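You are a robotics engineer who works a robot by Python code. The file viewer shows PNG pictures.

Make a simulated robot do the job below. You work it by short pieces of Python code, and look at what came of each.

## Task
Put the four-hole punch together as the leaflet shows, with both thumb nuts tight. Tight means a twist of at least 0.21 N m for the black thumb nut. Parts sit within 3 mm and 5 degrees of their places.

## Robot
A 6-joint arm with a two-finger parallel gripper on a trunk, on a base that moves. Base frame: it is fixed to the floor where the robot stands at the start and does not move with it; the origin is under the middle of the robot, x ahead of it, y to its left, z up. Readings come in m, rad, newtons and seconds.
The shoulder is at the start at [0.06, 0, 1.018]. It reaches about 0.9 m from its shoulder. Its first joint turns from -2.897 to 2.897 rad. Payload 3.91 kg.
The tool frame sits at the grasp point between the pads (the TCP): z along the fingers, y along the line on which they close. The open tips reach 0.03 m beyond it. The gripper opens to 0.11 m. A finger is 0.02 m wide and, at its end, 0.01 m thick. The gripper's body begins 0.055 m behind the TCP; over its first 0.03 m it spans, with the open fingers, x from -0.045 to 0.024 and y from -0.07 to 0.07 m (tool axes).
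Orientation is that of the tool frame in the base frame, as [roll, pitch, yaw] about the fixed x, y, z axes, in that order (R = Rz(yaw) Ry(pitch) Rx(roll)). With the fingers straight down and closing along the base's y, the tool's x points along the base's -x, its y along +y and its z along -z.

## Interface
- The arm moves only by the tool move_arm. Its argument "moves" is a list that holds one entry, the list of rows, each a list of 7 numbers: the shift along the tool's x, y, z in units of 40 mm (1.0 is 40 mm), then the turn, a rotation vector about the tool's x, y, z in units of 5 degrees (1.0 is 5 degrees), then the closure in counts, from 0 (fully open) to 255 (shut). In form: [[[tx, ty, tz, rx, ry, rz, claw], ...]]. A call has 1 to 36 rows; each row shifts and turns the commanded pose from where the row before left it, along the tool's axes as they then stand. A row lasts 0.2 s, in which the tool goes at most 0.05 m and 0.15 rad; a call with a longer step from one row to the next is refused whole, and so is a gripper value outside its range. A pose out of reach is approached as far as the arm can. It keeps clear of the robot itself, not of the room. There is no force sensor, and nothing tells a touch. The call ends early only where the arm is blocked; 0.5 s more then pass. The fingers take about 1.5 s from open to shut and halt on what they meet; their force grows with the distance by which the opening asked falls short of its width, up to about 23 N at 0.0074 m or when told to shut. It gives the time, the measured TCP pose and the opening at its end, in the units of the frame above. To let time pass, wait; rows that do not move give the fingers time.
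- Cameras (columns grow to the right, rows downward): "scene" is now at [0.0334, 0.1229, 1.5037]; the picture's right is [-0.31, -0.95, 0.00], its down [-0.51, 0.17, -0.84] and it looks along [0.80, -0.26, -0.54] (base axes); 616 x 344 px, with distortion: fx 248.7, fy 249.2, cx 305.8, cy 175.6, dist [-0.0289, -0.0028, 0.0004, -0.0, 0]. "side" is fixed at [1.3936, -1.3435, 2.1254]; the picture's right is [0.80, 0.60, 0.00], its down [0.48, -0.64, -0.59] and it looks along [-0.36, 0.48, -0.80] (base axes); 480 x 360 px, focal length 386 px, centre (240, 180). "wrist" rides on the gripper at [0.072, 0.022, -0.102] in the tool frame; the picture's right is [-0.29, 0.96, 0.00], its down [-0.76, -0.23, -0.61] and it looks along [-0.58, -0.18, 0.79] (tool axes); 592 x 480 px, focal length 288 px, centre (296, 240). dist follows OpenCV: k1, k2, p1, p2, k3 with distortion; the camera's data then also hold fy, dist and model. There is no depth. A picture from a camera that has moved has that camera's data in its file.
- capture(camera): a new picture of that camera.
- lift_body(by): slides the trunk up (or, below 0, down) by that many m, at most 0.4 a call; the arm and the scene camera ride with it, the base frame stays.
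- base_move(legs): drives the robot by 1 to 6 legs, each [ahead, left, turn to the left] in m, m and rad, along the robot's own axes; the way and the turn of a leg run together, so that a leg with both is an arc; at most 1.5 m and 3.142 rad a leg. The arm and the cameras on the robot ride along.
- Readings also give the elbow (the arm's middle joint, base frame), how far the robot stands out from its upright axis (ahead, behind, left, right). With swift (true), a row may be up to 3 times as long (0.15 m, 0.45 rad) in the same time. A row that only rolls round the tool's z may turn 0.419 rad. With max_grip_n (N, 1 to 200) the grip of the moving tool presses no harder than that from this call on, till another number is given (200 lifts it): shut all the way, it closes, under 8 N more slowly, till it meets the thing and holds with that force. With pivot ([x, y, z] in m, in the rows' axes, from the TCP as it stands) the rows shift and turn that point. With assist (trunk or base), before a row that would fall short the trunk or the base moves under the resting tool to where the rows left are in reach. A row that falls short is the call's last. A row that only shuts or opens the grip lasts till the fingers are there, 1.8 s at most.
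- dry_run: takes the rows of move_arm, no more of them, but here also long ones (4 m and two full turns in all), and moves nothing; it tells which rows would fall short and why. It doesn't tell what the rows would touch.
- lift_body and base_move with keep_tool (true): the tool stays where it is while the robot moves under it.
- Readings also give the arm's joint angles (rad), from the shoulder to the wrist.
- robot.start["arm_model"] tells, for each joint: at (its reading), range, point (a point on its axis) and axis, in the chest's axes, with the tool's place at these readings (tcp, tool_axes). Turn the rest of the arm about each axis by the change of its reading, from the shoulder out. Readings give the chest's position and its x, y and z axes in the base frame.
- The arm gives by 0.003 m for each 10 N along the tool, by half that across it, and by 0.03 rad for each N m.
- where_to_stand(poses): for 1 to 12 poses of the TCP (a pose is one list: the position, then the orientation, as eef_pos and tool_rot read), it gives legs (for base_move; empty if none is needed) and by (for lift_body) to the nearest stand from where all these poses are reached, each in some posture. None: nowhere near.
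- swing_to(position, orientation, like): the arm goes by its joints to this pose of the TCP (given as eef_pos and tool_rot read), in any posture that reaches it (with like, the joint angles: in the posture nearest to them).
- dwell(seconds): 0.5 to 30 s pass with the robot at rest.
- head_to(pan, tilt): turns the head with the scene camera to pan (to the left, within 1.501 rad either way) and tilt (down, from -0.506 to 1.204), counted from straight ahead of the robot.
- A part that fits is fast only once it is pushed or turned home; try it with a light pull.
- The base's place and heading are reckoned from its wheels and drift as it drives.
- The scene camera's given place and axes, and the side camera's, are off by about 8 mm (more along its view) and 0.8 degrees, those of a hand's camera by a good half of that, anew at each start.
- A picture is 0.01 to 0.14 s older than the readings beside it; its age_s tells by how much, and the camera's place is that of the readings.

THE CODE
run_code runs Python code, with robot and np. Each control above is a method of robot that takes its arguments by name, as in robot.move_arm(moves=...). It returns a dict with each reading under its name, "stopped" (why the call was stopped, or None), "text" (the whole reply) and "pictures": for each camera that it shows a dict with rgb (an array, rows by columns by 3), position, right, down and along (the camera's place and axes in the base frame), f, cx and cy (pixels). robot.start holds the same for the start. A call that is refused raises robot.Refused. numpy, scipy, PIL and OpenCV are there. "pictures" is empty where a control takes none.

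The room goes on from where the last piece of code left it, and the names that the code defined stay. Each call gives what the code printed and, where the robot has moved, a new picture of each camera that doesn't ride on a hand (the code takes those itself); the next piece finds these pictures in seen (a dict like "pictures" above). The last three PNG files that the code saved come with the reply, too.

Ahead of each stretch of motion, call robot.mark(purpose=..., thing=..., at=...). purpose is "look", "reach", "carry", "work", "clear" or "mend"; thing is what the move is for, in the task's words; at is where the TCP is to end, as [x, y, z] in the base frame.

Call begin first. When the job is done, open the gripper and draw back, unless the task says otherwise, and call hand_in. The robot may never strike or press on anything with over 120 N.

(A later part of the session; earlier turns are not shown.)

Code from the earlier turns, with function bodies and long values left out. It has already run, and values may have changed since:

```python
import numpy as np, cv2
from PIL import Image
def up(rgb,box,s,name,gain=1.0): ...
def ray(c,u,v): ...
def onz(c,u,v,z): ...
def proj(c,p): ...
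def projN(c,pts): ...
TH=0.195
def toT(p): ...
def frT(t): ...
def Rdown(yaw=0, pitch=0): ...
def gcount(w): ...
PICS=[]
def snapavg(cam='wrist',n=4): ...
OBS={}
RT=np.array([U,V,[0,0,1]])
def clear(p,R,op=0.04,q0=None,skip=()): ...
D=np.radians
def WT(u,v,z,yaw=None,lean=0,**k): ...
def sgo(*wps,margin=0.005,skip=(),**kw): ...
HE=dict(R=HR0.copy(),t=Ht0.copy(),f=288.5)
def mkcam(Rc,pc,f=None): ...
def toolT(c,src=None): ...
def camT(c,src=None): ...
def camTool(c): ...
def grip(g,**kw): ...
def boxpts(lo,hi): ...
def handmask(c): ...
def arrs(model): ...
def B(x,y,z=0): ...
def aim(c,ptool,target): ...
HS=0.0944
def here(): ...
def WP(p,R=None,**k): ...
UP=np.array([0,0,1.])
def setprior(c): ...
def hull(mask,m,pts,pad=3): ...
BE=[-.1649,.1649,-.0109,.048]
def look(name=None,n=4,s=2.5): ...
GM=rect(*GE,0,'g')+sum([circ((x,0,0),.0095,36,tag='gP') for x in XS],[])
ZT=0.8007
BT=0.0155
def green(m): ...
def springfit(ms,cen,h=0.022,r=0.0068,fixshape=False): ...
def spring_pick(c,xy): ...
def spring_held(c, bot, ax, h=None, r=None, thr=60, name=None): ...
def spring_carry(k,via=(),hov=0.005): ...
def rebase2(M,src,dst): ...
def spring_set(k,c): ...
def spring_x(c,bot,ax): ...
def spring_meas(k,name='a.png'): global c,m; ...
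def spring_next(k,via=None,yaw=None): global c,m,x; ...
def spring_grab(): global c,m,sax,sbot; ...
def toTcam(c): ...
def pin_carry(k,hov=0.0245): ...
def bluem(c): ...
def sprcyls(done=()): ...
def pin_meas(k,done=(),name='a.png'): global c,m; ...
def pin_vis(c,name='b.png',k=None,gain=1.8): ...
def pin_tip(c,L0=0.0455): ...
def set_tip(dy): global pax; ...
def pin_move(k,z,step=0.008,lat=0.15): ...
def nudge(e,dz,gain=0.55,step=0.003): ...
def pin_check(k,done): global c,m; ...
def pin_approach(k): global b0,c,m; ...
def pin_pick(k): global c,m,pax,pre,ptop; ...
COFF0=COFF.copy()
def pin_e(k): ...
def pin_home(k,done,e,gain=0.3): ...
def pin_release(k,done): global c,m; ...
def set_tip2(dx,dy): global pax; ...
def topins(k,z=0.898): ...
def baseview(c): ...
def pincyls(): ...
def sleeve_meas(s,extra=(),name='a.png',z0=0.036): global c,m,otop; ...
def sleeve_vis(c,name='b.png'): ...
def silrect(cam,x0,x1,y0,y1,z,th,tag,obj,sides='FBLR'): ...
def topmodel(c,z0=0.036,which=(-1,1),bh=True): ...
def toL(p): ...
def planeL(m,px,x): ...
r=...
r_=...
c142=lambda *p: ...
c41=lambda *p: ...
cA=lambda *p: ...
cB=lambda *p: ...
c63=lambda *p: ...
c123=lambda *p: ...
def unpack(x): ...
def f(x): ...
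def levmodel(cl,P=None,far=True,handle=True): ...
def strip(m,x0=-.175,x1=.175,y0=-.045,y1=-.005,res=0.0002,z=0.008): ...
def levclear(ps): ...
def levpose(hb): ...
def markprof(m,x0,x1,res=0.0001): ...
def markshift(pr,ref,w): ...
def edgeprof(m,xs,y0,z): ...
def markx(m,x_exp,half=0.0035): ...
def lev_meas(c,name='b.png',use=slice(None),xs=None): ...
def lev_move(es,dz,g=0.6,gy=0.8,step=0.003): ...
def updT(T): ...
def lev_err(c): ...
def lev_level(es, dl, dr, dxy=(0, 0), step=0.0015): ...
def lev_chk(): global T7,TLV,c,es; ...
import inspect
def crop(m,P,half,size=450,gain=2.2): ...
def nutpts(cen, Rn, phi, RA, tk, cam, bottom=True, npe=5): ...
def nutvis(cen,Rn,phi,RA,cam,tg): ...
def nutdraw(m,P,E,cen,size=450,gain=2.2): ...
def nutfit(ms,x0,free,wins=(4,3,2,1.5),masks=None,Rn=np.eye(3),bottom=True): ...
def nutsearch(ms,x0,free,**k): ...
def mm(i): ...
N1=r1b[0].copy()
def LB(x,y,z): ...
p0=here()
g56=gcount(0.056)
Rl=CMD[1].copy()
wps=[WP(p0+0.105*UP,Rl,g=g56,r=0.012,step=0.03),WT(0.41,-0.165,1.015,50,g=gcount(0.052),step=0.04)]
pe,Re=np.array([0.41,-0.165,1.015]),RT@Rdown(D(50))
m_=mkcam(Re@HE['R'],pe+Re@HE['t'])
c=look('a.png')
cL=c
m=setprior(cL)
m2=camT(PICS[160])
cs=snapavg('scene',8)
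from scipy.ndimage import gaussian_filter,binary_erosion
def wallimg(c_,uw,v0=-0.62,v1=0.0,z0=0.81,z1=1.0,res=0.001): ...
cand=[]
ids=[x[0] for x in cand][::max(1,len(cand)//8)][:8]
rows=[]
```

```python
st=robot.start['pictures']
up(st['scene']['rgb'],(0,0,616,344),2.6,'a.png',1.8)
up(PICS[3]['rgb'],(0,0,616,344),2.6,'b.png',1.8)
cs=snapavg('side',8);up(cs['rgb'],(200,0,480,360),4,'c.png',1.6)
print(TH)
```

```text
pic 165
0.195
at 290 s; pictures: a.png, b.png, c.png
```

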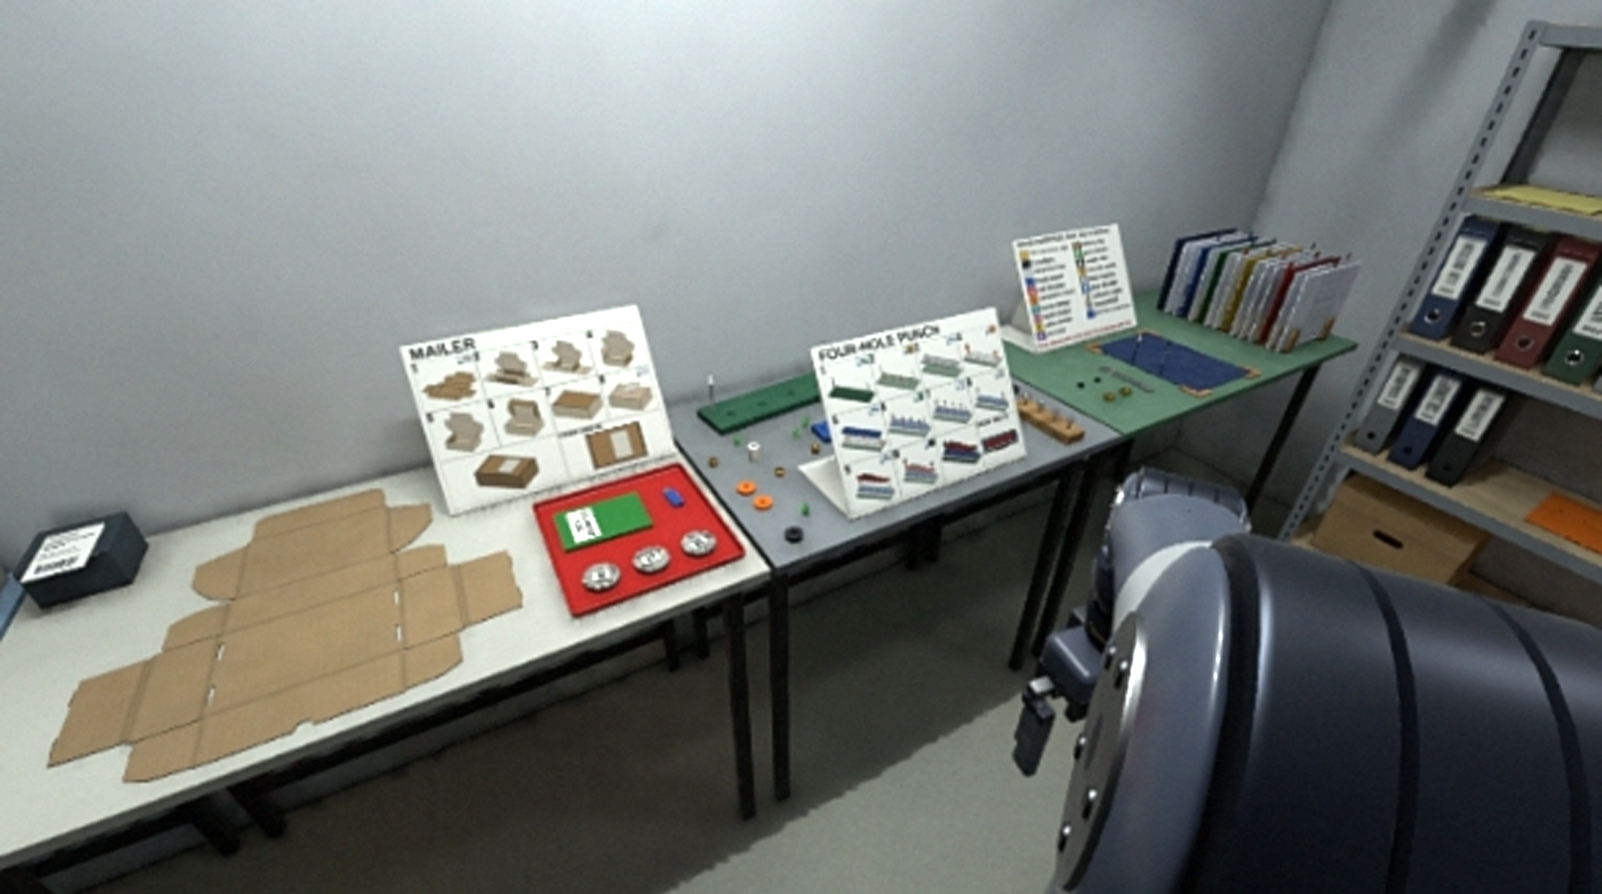

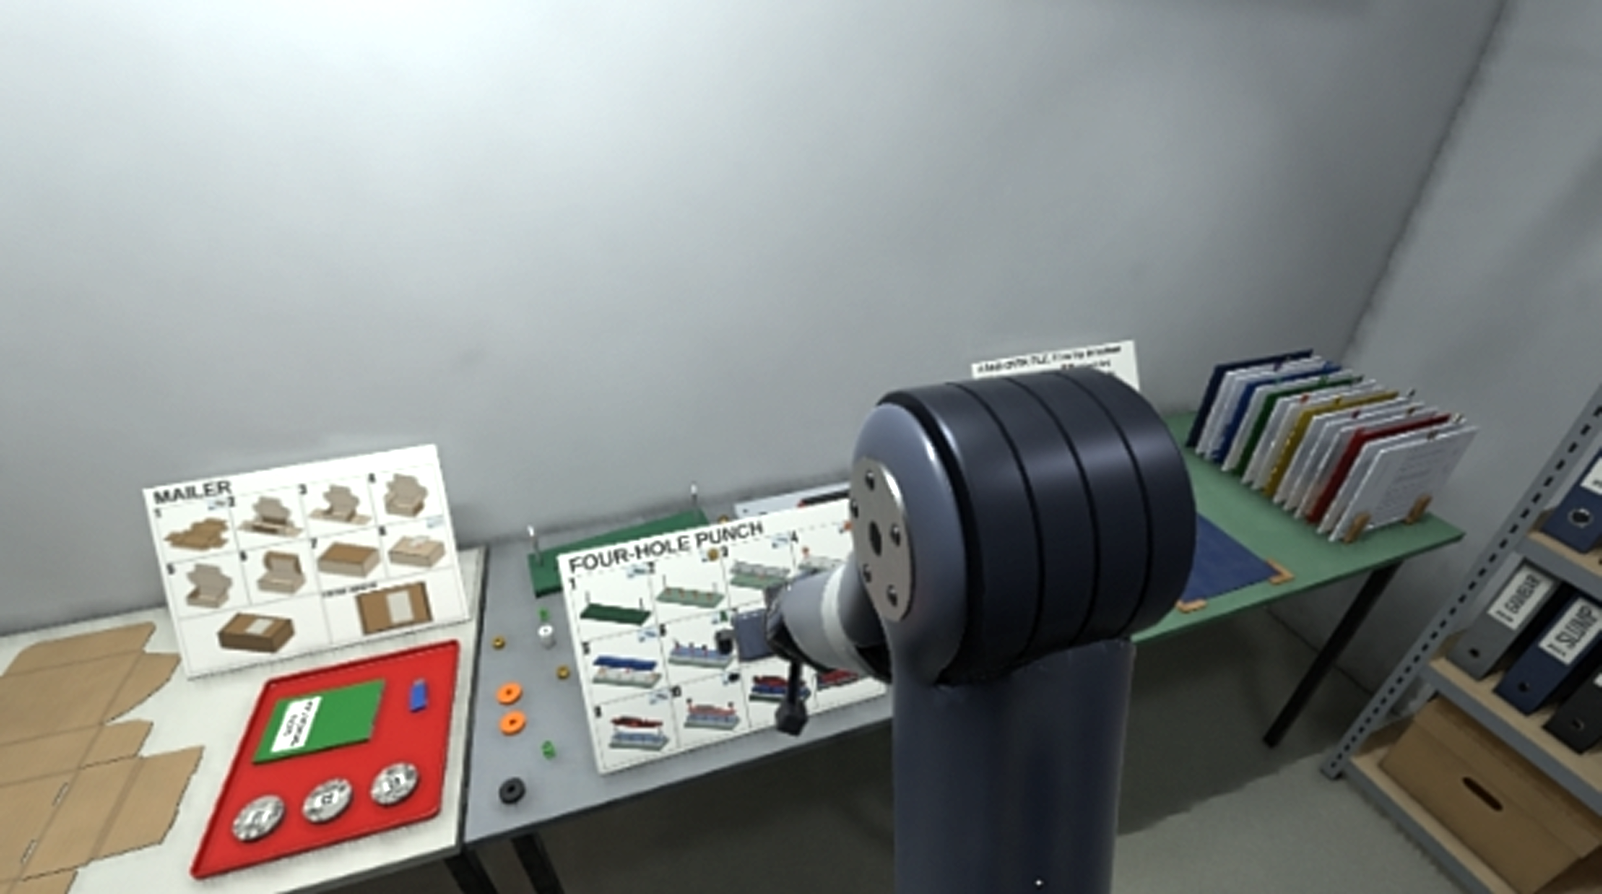

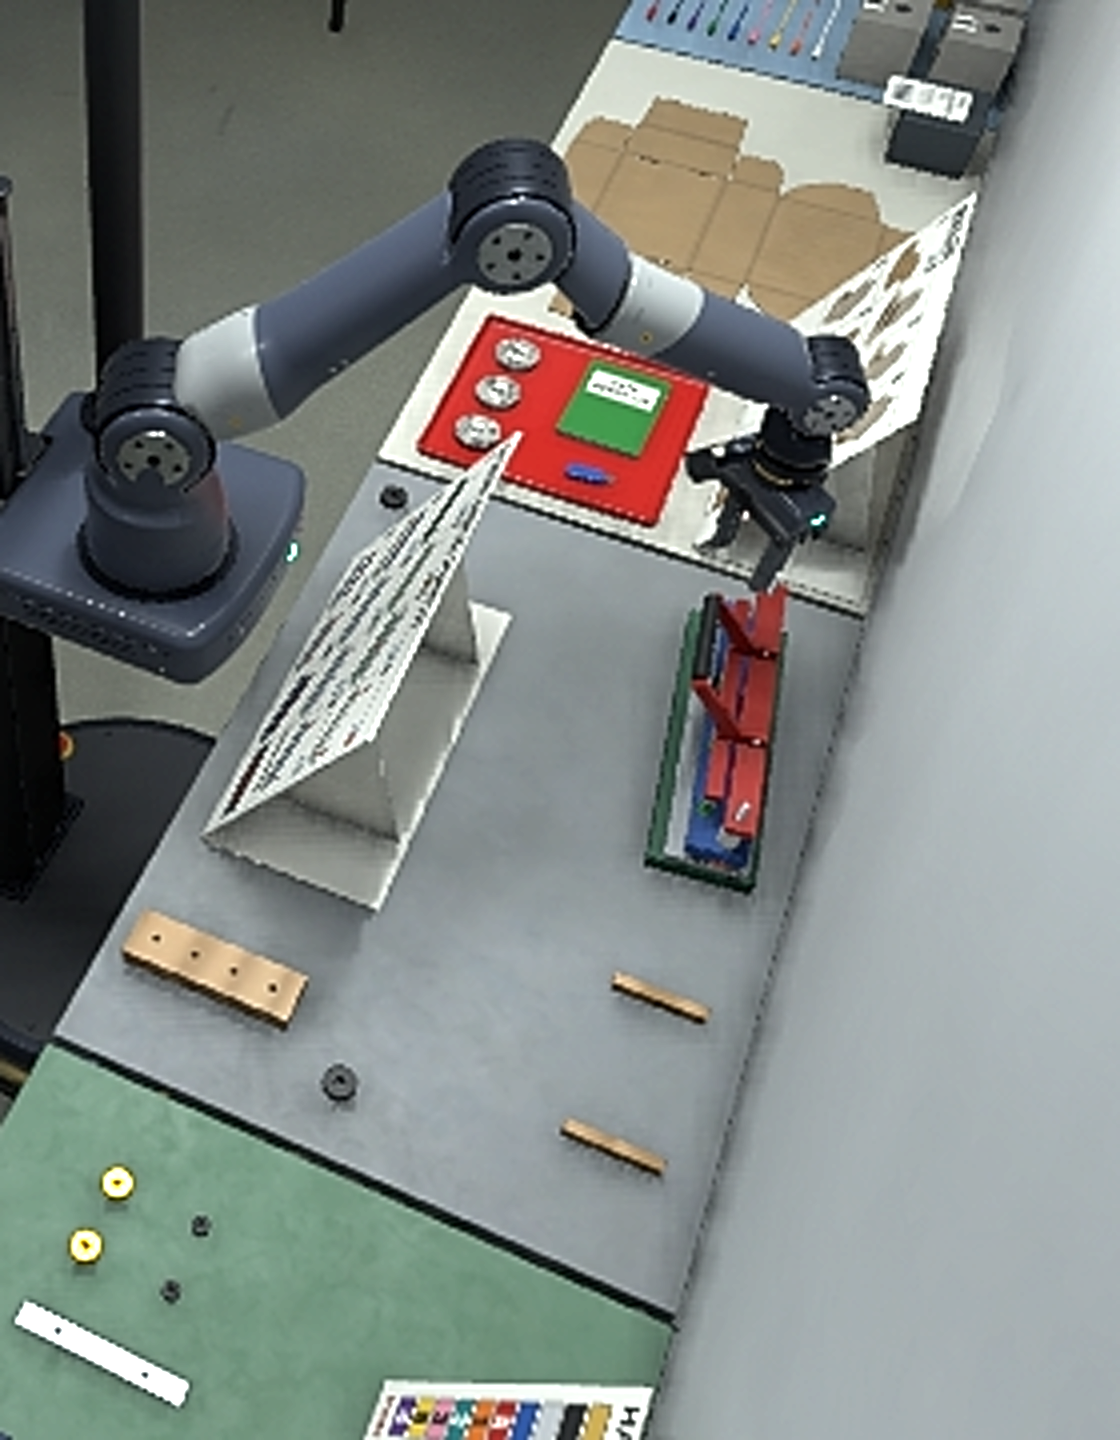

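```python
rows=[]
us=np.arange(0.555,0.595,0.0002);vs=np.arange(0.0,-0.62,-0.0005)
for i in (45,65,147,160,162,59,136,138,123,139,116,109,163,6):
    c_=PICS[i];m=camT(c_);UU,VV=np.meshgrid(us,vs,indexing='ij');P=np.stack([UU,VV,0*UU+ZT],-1);u,v=projN(m,P);u=u.astype(np.float32);v=v.astype(np.float32)
    im=cv2.remap(c_['rgb'],u,v,cv2.INTER_CUBIC,borderValue=0).astype(float).mean(2);mk=cv2.remap(handmask(c_),u,v,cv2.INTER_NEAREST,borderValue=1)
    im=np.clip((im-np.median(im[mk==0]))*5+150,0,255)*(mk==0);im=cv2.resize(im[::-1],(1240,100),interpolation=cv2.INTER_AREA).astype(np.uint8)
    sl=(0.572-m['position'][0])/(m['position'][2]-ZT);cv2.putText(im,'%d %.2f'%(i,sl),(5,20),0,.6,255,2);im[0]=255;rows.append(im)
Image.fromarray(np.vstack(rows)).save('a.png')
```

```text
at 290 s; pictures: a.png
```

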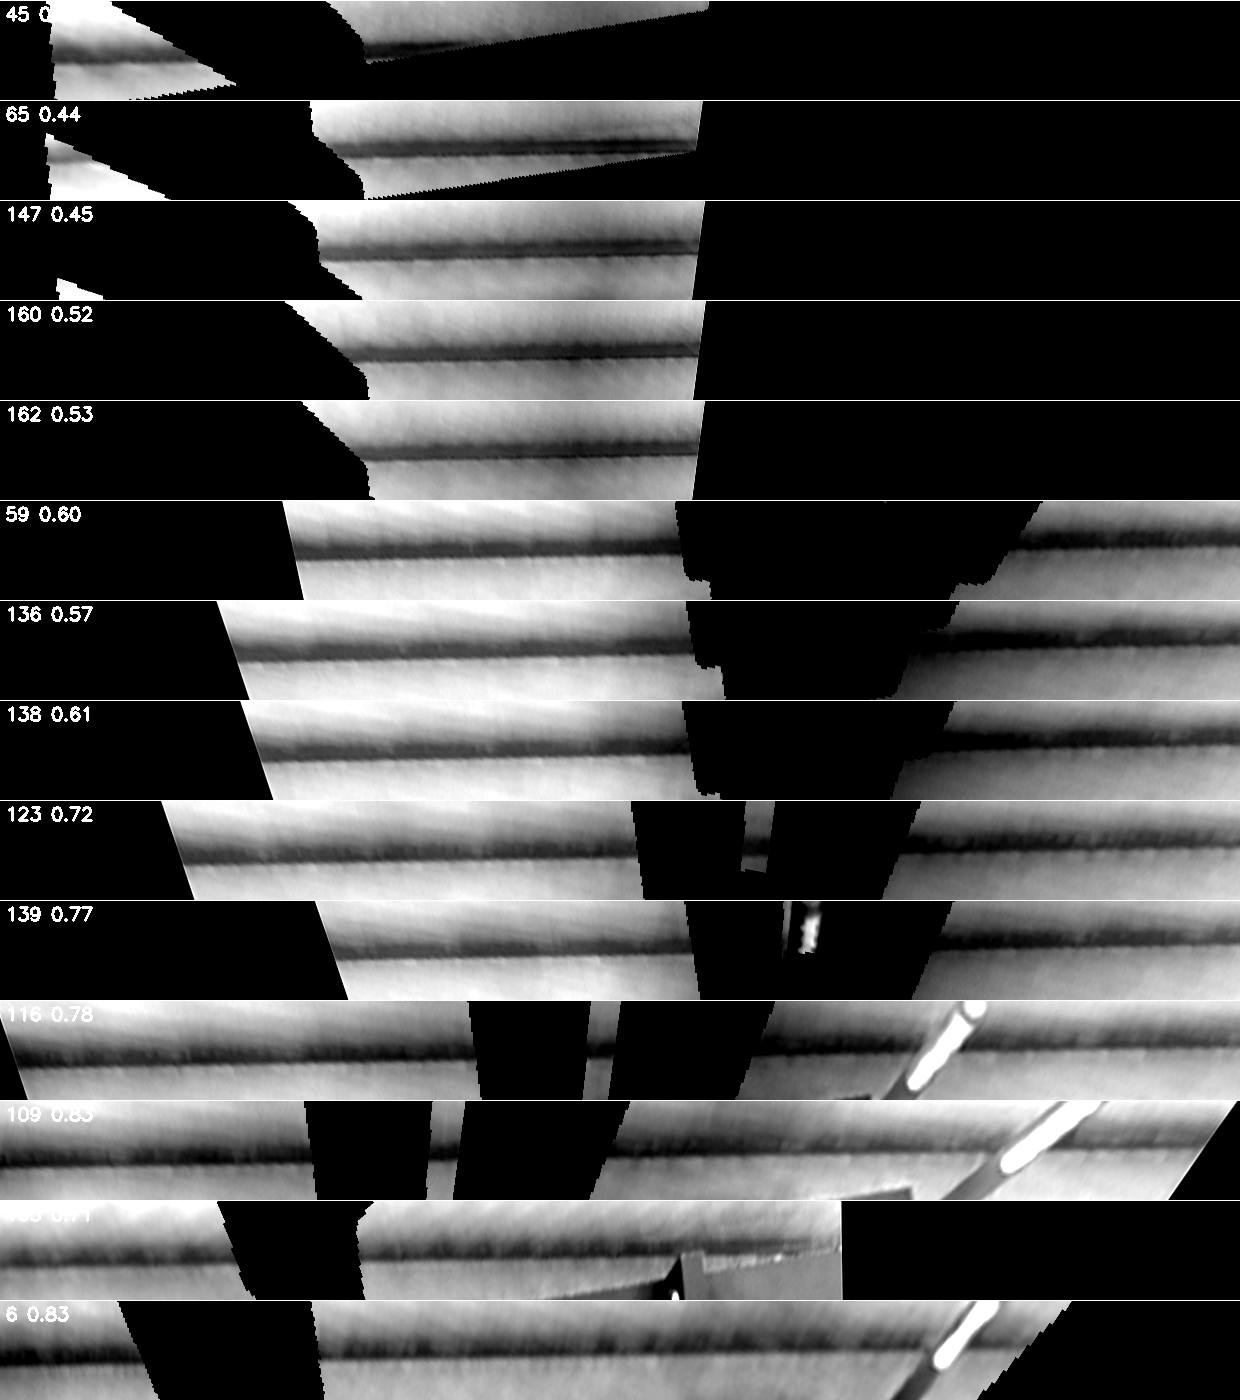

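```python
mt=camTool(PICS[1])
def onx(m,u,v,x):
    o,d=ray(m,u,v);return o+d*(x-o[0])/d[0]
for px in[(230,852),(1298,646),(118,1040),(1470,830),(140,1058),(1430,872),(30,1198),(1479,885)]:
    print(px,[onx(mt,(px[0]+.5)/2.5-.5,(px[1]+.5)/2.5-.5,x).round(4) for x in(0.020,0.024,0.03)])
up(cL['rgb'],(0,200,592,480),2.7,'a.png',3.0)
# gripper in the side and scene pictures
def boxdraw(cam,pT,RT_,name,s=14,half=34):
    m=toTcam(cam);cen=proj(m,pT+RT_@[0,0,-0.08]);x0,y0=int(cen[0])-half,int(cen[1])-half
    im=np.clip(255*(cv2.resize(np.ascontiguousarray(cam['rgb'][y0:y0+2*half,x0:x0+2*half]),None,fx=s,fy=s,interpolation=cv2.INTER_CUBIC)/255.*1.4)**.7,0,255).astype(np.uint8)
    return im
cs=snapavg('side',12);cc=snapavg('scene',12);p_,R_=toolT(cL)
Image.fromarray(np.hstack([boxdraw(cs,p_,R_,''),boxdraw(cc,p_,R_,'')])).save('b.png')
up(st['scene']['rgb'],(375,200,455,310),12,'c.png',2.5)
```

```text
(230, 852) [array([ 0.02  , -0.0591, -0.0527]), array([ 0.024 , -0.0534, -0.0563]), array([ 0.03  , -0.0447, -0.0616])]
(1298, 646) [array([ 0.02  ,  0.057 , -0.0536]), array([ 0.024 ,  0.0544, -0.0571]), array([ 0.03  ,  0.0506, -0.0624])]
(118, 1040) [array([ 0.02  , -0.0583, -0.0733]), array([ 0.024 , -0.0526, -0.0754]), array([ 0.03  , -0.0441, -0.0785])]
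(1470, 830) [array([ 0.02  ,  0.0571, -0.0728]), array([ 0.024 ,  0.0545, -0.075 ]), array([ 0.03  ,  0.0506, -0.0782])]
(140, 1058) [array([ 0.02  , -0.0541, -0.0753]), array([ 0.024 , -0.0487, -0.0773]), array([ 0.03  , -0.0406, -0.0802])]
(1430, 872) [array([ 0.02  ,  0.053 , -0.0753]), array([ 0.024 ,  0.0507, -0.0772]), array([ 0.03  ,  0.0473, -0.0802])]
(30, 1198) [array([ 0.02  , -0.0571, -0.0854]), array([ 0.024 , -0.0515, -0.0867]), array([ 0.03  , -0.0431, -0.0885])]
(1479, 885) [array([ 0.02  ,  0.055 , -0.0766]), array([ 0.024 ,  0.0525, -0.0784]), array([ 0.03  ,  0.0489, -0.0812])]
pic 166
pic 167
at 290 s; pictures: a.png, b.png, c.png
```

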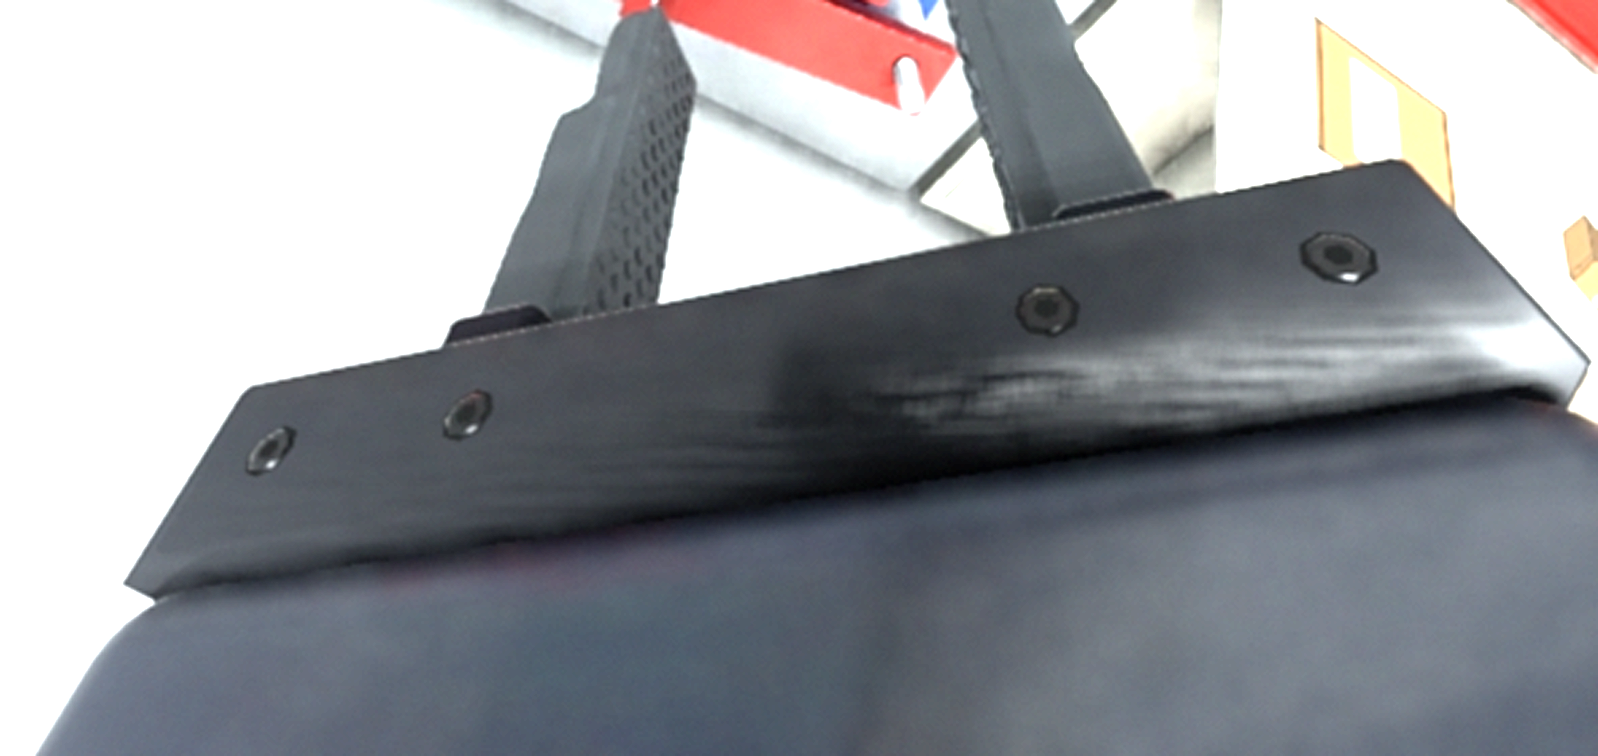

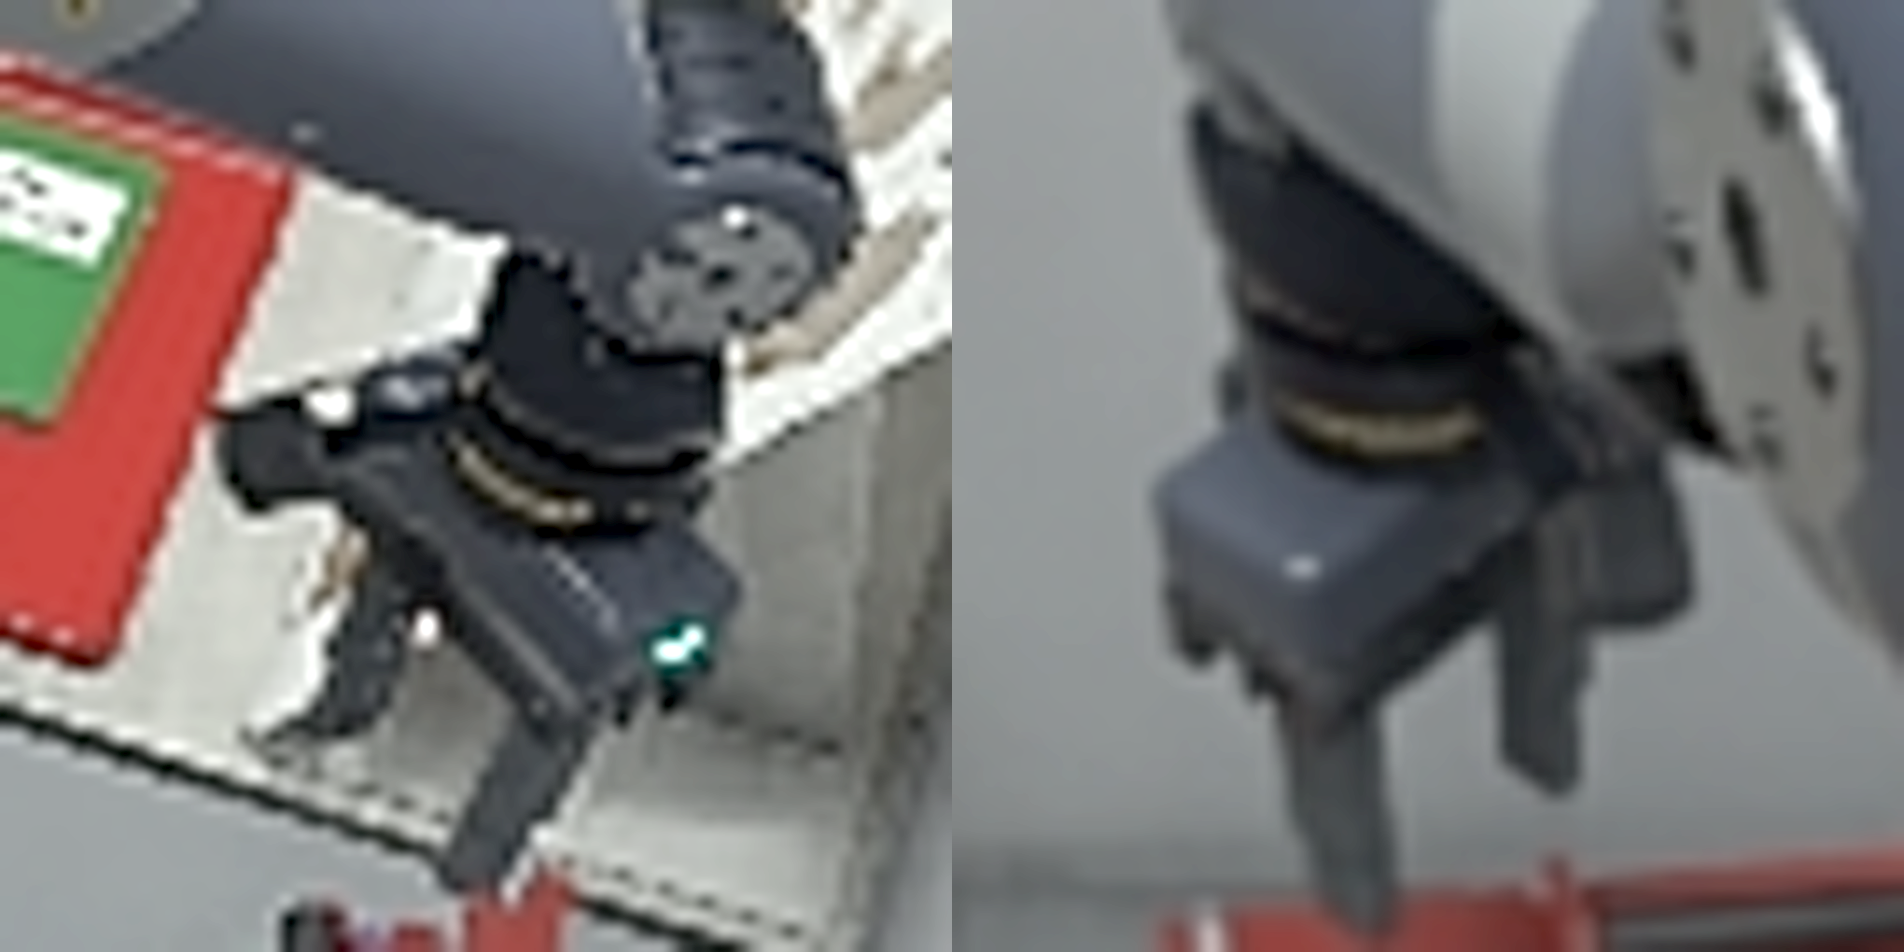

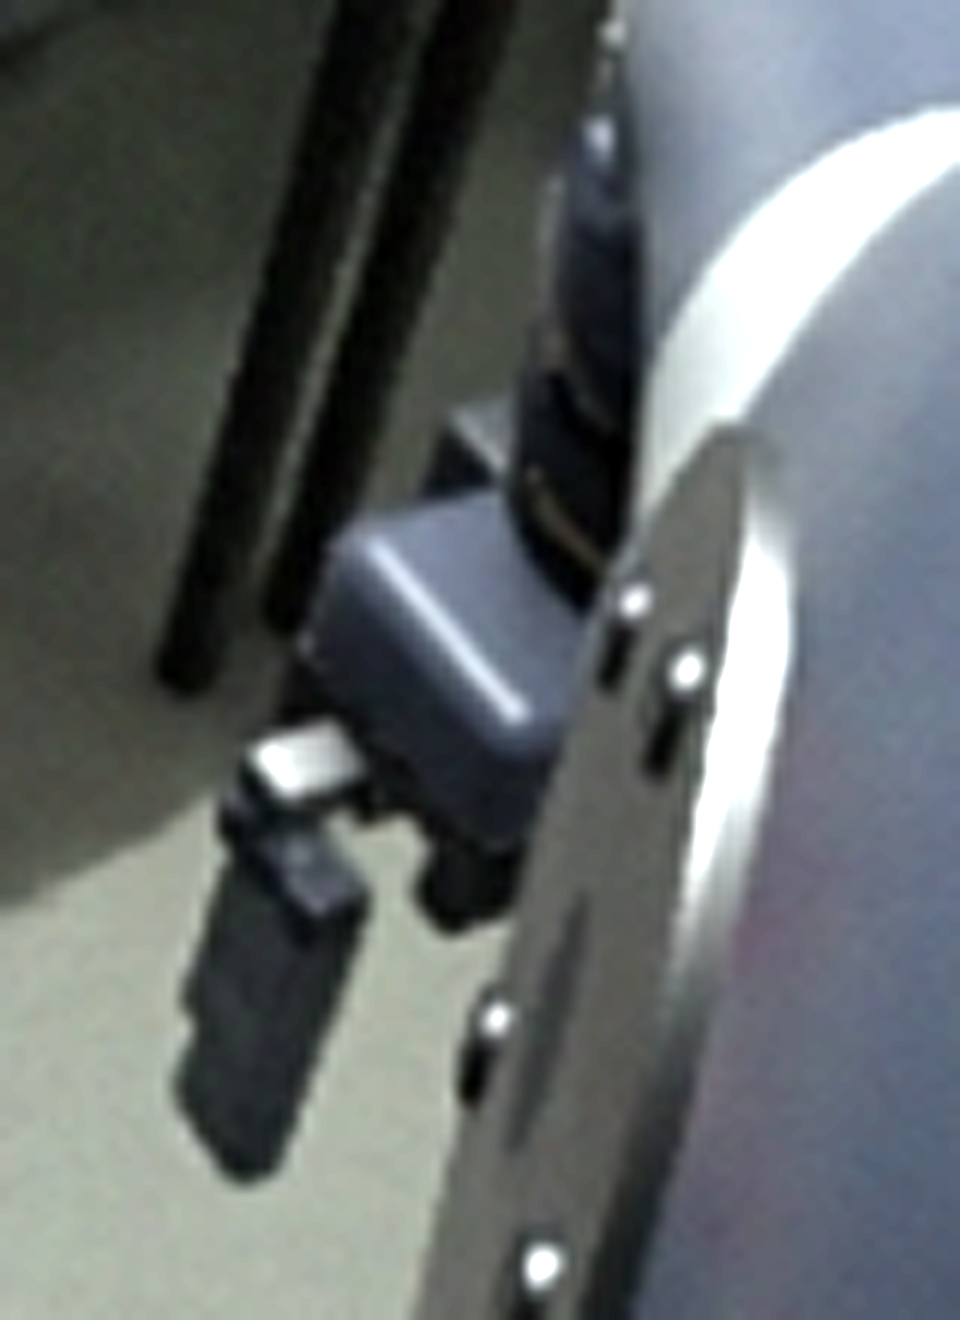

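```python
Wl=OBS['wall'].copy();Wl[:,0]=0.5735-0.0165*(Wl[:,1]+0.09);OBS['wall']=Wl
src=inspect.getsource(clear).replace("body=boxd(L,(-.045,-max(.058,h+.016),-.085),(.024,max(.058,h+.016),-.055)).min(),body2=boxd(L,(-.045,-.062,-.125),(.03,.062,-.085)).min(),",
 "body=boxd(L,(-.026,-max(.058,h+.016),-.085),(.024,max(.058,h+.016),-.055)).min(),body2=boxd(L,(-.028,-.060,-.125),(.028,.060,-.085)).min(),box=boxd(L,(-.046,-.04,-.13),(-.02,.04,-.055)).min(),")
exec(src)
y1=np.degrees(N1[3])%30;print(y1)
ZG=ZT+0.0035+0.030
g46=gcount(0.046)
pk=np.array([N1[0],N1[1],ZG+0.026])-COFF0
COFF=COFF0.copy()
sgo(WT(0.32,-0.10,0.97,15,g=g46,r=0.04,step=0.045),WT(0.19,-0.066,0.925,y1,g=g46,r=0.04,step=0.045),WT(pk[0]+0.015,pk[1],pk[2]+0.022,y1,g=g46,r=0.015,step=0.04),WT(*pk,y1,g=g46,step=0.02),margin=0.015)
c=look('a.png');m=setprior(c)
r=nutfit([m],N1,[0,1,3],masks=[handmask(c)]);print(r[:3],np.degrees(r[0][3]))
r_=nutfit([m],N1,[0,1,2,3,4],masks=[handmask(c)]);print(r_[:3])
Image.fromarray(np.hstack(r[3])).save('b.png')
```

```text
2.786033555990741
14 rows; ik 0.0 {'leaf': ('body2', 0.032), 'handle': ('f', 0.014)} elbow 1.04 J6 0.36 J7 -0.4 1.09
Traceback (most recent call last):
  File "code187", line 10, in <module>
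    sgo(WT(0.32,-0.10,0.97,15,g=g46,r=0.04,step=0.045),WT(0.19,-0.066,0.925,y1,g=g46,r=0.04,step=0.045),WT(pk[0]+0.015,pk[1],pk[2]+0.022,y1,g=g46,r=0.015,step=0.04),WT(*pk,y1,g=g46,step=0.02),margin=0.015)
    ~~~^^^^^^^^^^^^^^^^^^^^^^^^^^^^^^^^^^^^^^^^^^^^^^^^^^^^^^^^^^^^^^^^^^^^^^^^^^^^^^^^^^^^^^^^^^^^^^^^^^^^^^^^^^^^^^^^^^^^^^^^^^^^^^^^^^^^^^^^^^^^^^^^^^^^^^^^^^^^^^^^^^^^^^^^^^^^^^^^^^^^^^^^^^^^^^^^^^^^^^
  File "code13", line 50, in sgo
    if m<margin or e>1e-3:raise RuntimeError('clearance')
                          ^^^^^^^^^^^^^^^^^^^^^^^^^^^^^^^
RuntimeError: clearance
at 290 s; pictures: none, as the robot has not moved
```

```python
sgo(WT(0.345,-0.11,1.0,22,g=g46,r=0.035,step=0.045),WT(0.19,-0.066,0.935,y1,g=g46,r=0.04,step=0.045),WT(pk[0]+0.015,pk[1],pk[2]+0.022,y1,g=g46,r=0.015,step=0.04),WT(*pk,y1,g=g46,step=0.02),margin=0.015)
c=look('a.png');m=setprior(c)
r=nutfit([m],N1,[0,1,3],masks=[handmask(c)]);print(r[:3],np.degrees(r[0][3]))
r_=nutfit([m],N1,[0,1,2,3,4],masks=[handmask(c)]);print(r_[:3])
Image.fromarray(np.hstack(r[3])).save('b.png')
```

```text
14 rows; ik 0.0 {'leaf': ('body2', 0.032), 'handle': ('f', 0.018)} elbow 1.04 J6 0.36 J7 -0.4 1.09
t 293.3 T [ 0.0271 -0.0567  0.8593] err mm [ 2.2  3.2 -1.4] rot deg [-0.23  0.06 -0.29] open 0.0458 q [-1.124, 0.911, 0.0, 1.864, -0.002, 0.37, 1.082] chestz 1.1426
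pic 168
(array([ 0.0253, -0.0588,  0.8143,  0.5718,  0.0153,  0.0101]), 0.24744219856958274, 80) 32.75969575036392
(array([ 0.0219, -0.0579,  0.8212,  0.5693,  0.0145,  0.0101]), 0.24526311985481936, 80)
at 293 s; pictures: scene, side, a.png, b.png
```

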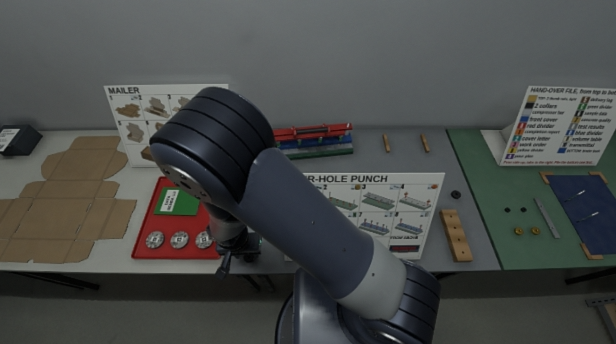

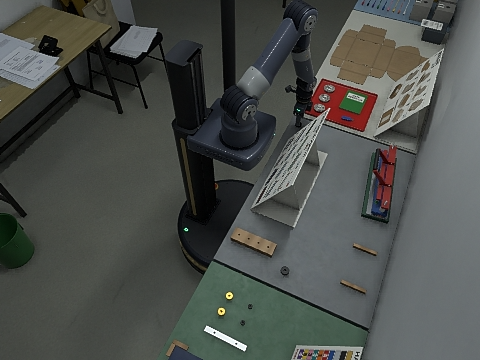

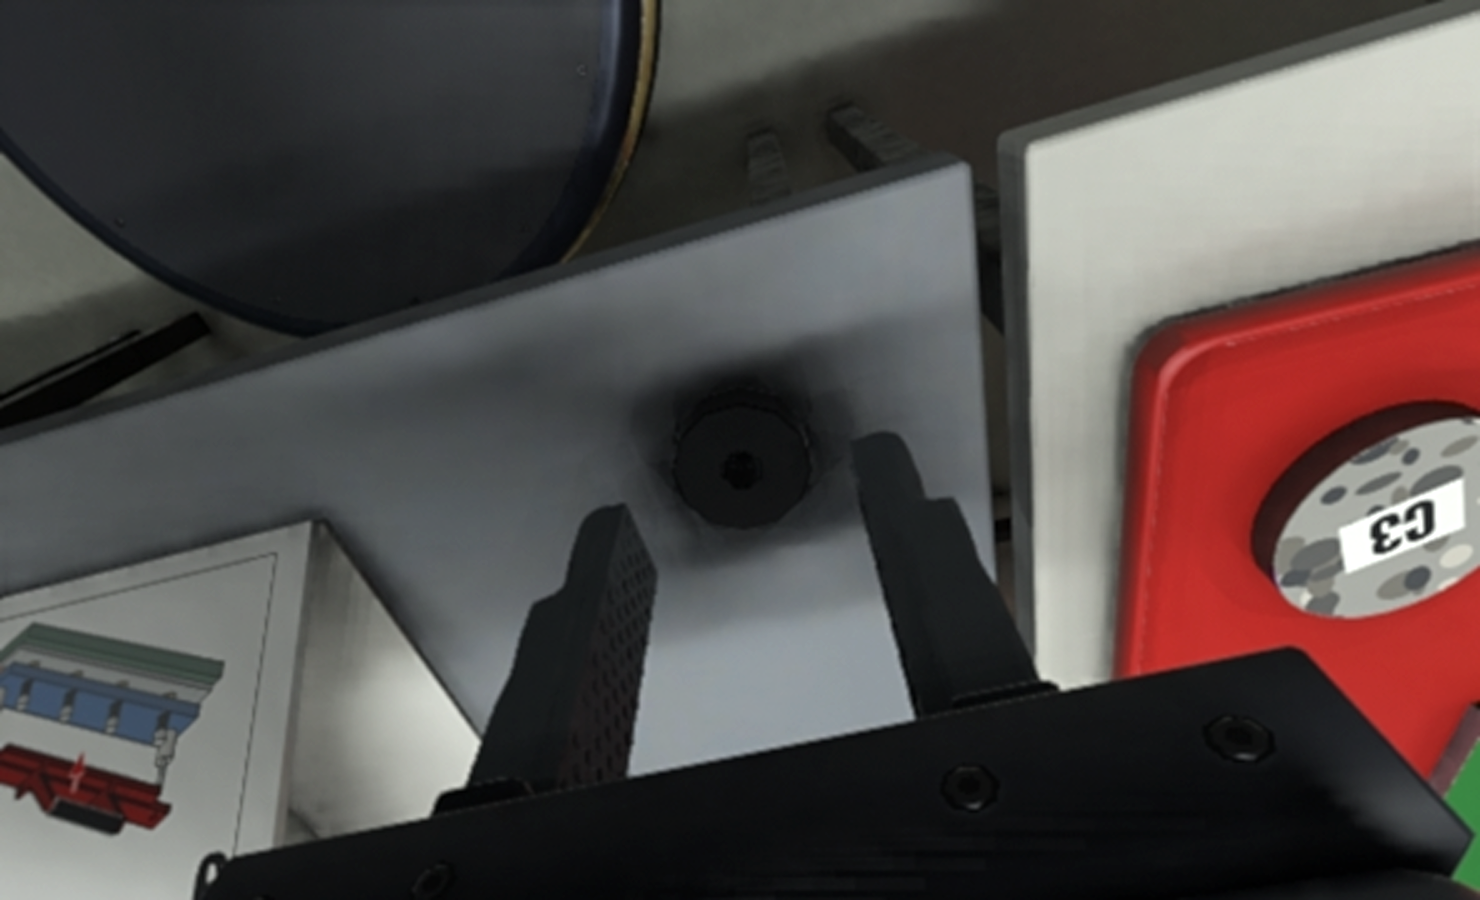

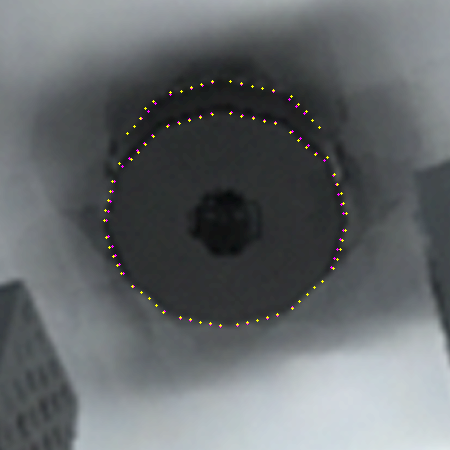

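```python
nb=r[0].copy()
tg=aim(c,[0,0,0.0195],nb[:3]);print(tg,here())
d=tg-here();tg=here()+np.r_[d[:2]*0.75,d[2]]
sgo(WP(tg,step=0.012))
c=look('a.png');m=setprior(c)
r=nutfit([m],nb,[0,1,3],masks=[handmask(c)]);print(r[:3],np.degrees(r[0][3]))
p,R=toolT(c);print('nut in tool',R.T@(r[0][:3]-p))
Image.fromarray(np.hstack(r[3])).save('b.png')
```

```text
[ 0.0236 -0.0607  0.8345] [ 0.0249 -0.0599  0.8607]
3 rows; ik 0.0 {'leaf': ('body', 0.048)} elbow 1.86 J6 0.3 J7 1.08 1.09
t 294.3 T [ 0.027  -0.0588  0.8327] err mm [ 3.1  1.7 -1.8] rot deg [-0.23  0.06 -0.17] open 0.0458 q [-1.126, 0.986, 0.0, 1.848, -0.002, 0.307, 1.084] chestz 1.1426
pic 169
(array([ 0.0262, -0.0584,  0.8143,  0.5997,  0.0153,  0.0101]), 0.2963363605222431, 76) 34.36123944807488
nut in tool [-0.0006  0.0007  0.0193]
at 294 s; pictures: scene, side, a.png, b.png
```

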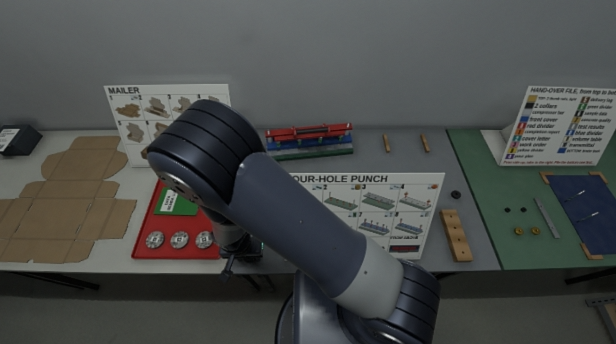

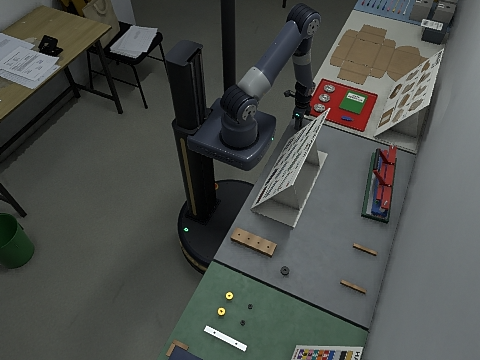

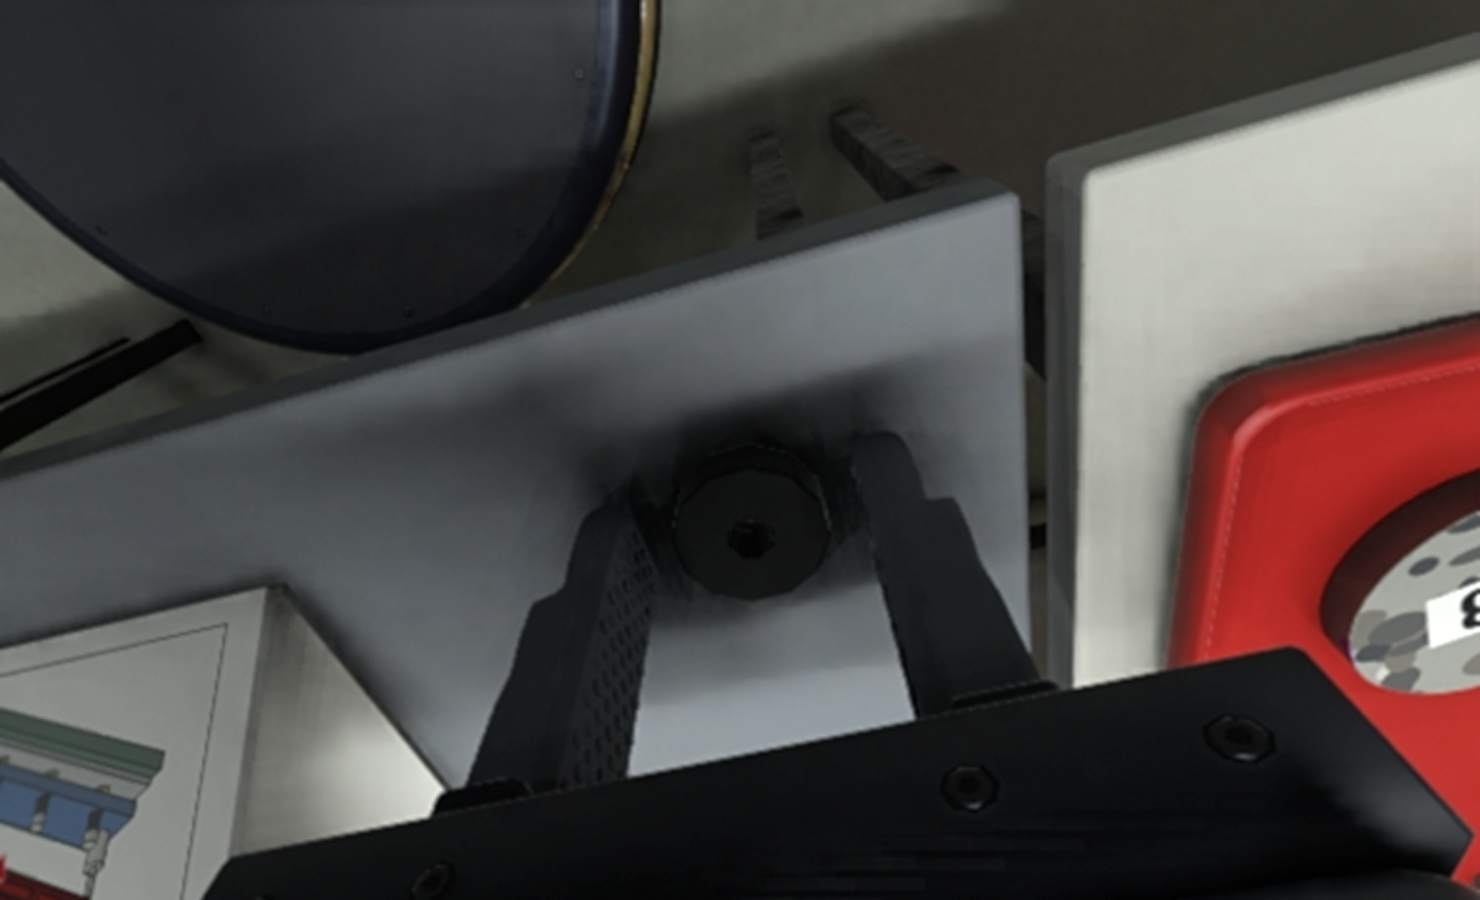

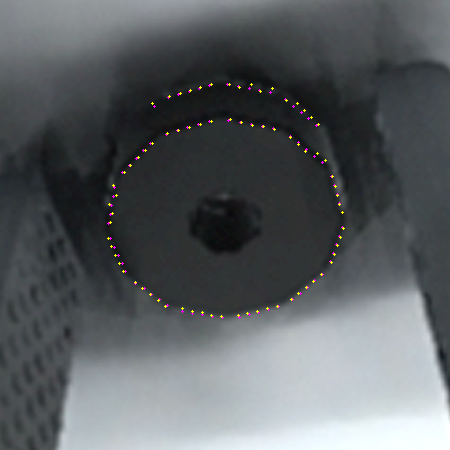

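```python
grip(255,max_grip_n=22)
def nut_inhand(c,x0=None,free=(0,1,3),z=None,show='b.png',wins=(3,2,1.5)):
    # nut pose in a z-up copy of the tool frame (x, -y, -z)
    F=np.diag([1.,-1,-1]);m=mkcam(F@HE['R'],F@HE['t']);m['rgb']=c['rgb']
    x=np.array([0,0,-0.0193,0,0.01535,0.0101]) if x0 is None else np.array(x0)
    if z is not None:x[2]=z
    mask=np.zeros((480,592),np.uint8);mt=camTool(c);h=c['opening']/2+0.0008
    for s in(1,-1):hull(mask,mt,boxpts((-.01,s*h,-.055),(.01,s*(h+.0105),.03)),1)
    r=nutfit([m],x,list(free),wins=wins,masks=[mask])
    if show:Image.fromarray(r[3][0]).save(show)
    print('nut in hand xyz mm',(F@r[0][:3]*1e3).round(2),'phi',np.degrees(r[0][3]).round(1),'RA',(r[0][4]*1e3).round(2),'res',round(r[1],2),r[2])
    return r[0]
FT=np.diag([1.,-1,-1])
c=look('a.png');nh=nut_inhand(c)
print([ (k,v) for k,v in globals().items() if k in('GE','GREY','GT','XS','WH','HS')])
print(GM[:3],set(str(x[2]) for x in GM))
P_,T_,tg_=arrs(GM)
for t in sorted(set(tg_)):print(t,P_[tg_==t].min(0),P_[tg_==t].max(0))
```

```text
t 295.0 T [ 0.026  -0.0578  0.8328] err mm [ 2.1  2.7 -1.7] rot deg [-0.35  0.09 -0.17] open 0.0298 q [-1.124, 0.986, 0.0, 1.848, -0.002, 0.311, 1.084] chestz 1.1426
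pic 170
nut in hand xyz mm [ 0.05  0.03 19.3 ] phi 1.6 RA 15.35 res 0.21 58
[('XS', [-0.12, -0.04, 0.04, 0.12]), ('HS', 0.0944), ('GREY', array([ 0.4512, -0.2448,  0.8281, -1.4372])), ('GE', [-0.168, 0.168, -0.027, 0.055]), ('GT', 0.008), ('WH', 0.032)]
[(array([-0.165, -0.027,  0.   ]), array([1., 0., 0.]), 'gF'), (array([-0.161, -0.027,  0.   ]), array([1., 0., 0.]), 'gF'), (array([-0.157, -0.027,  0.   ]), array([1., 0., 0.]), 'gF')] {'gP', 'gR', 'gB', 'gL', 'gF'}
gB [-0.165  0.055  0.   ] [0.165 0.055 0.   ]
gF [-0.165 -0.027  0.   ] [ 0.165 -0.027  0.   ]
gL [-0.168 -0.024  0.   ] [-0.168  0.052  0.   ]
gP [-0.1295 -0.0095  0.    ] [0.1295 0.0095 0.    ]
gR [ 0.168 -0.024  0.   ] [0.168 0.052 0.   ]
at 295 s; pictures: scene, side, a.png, b.png
```

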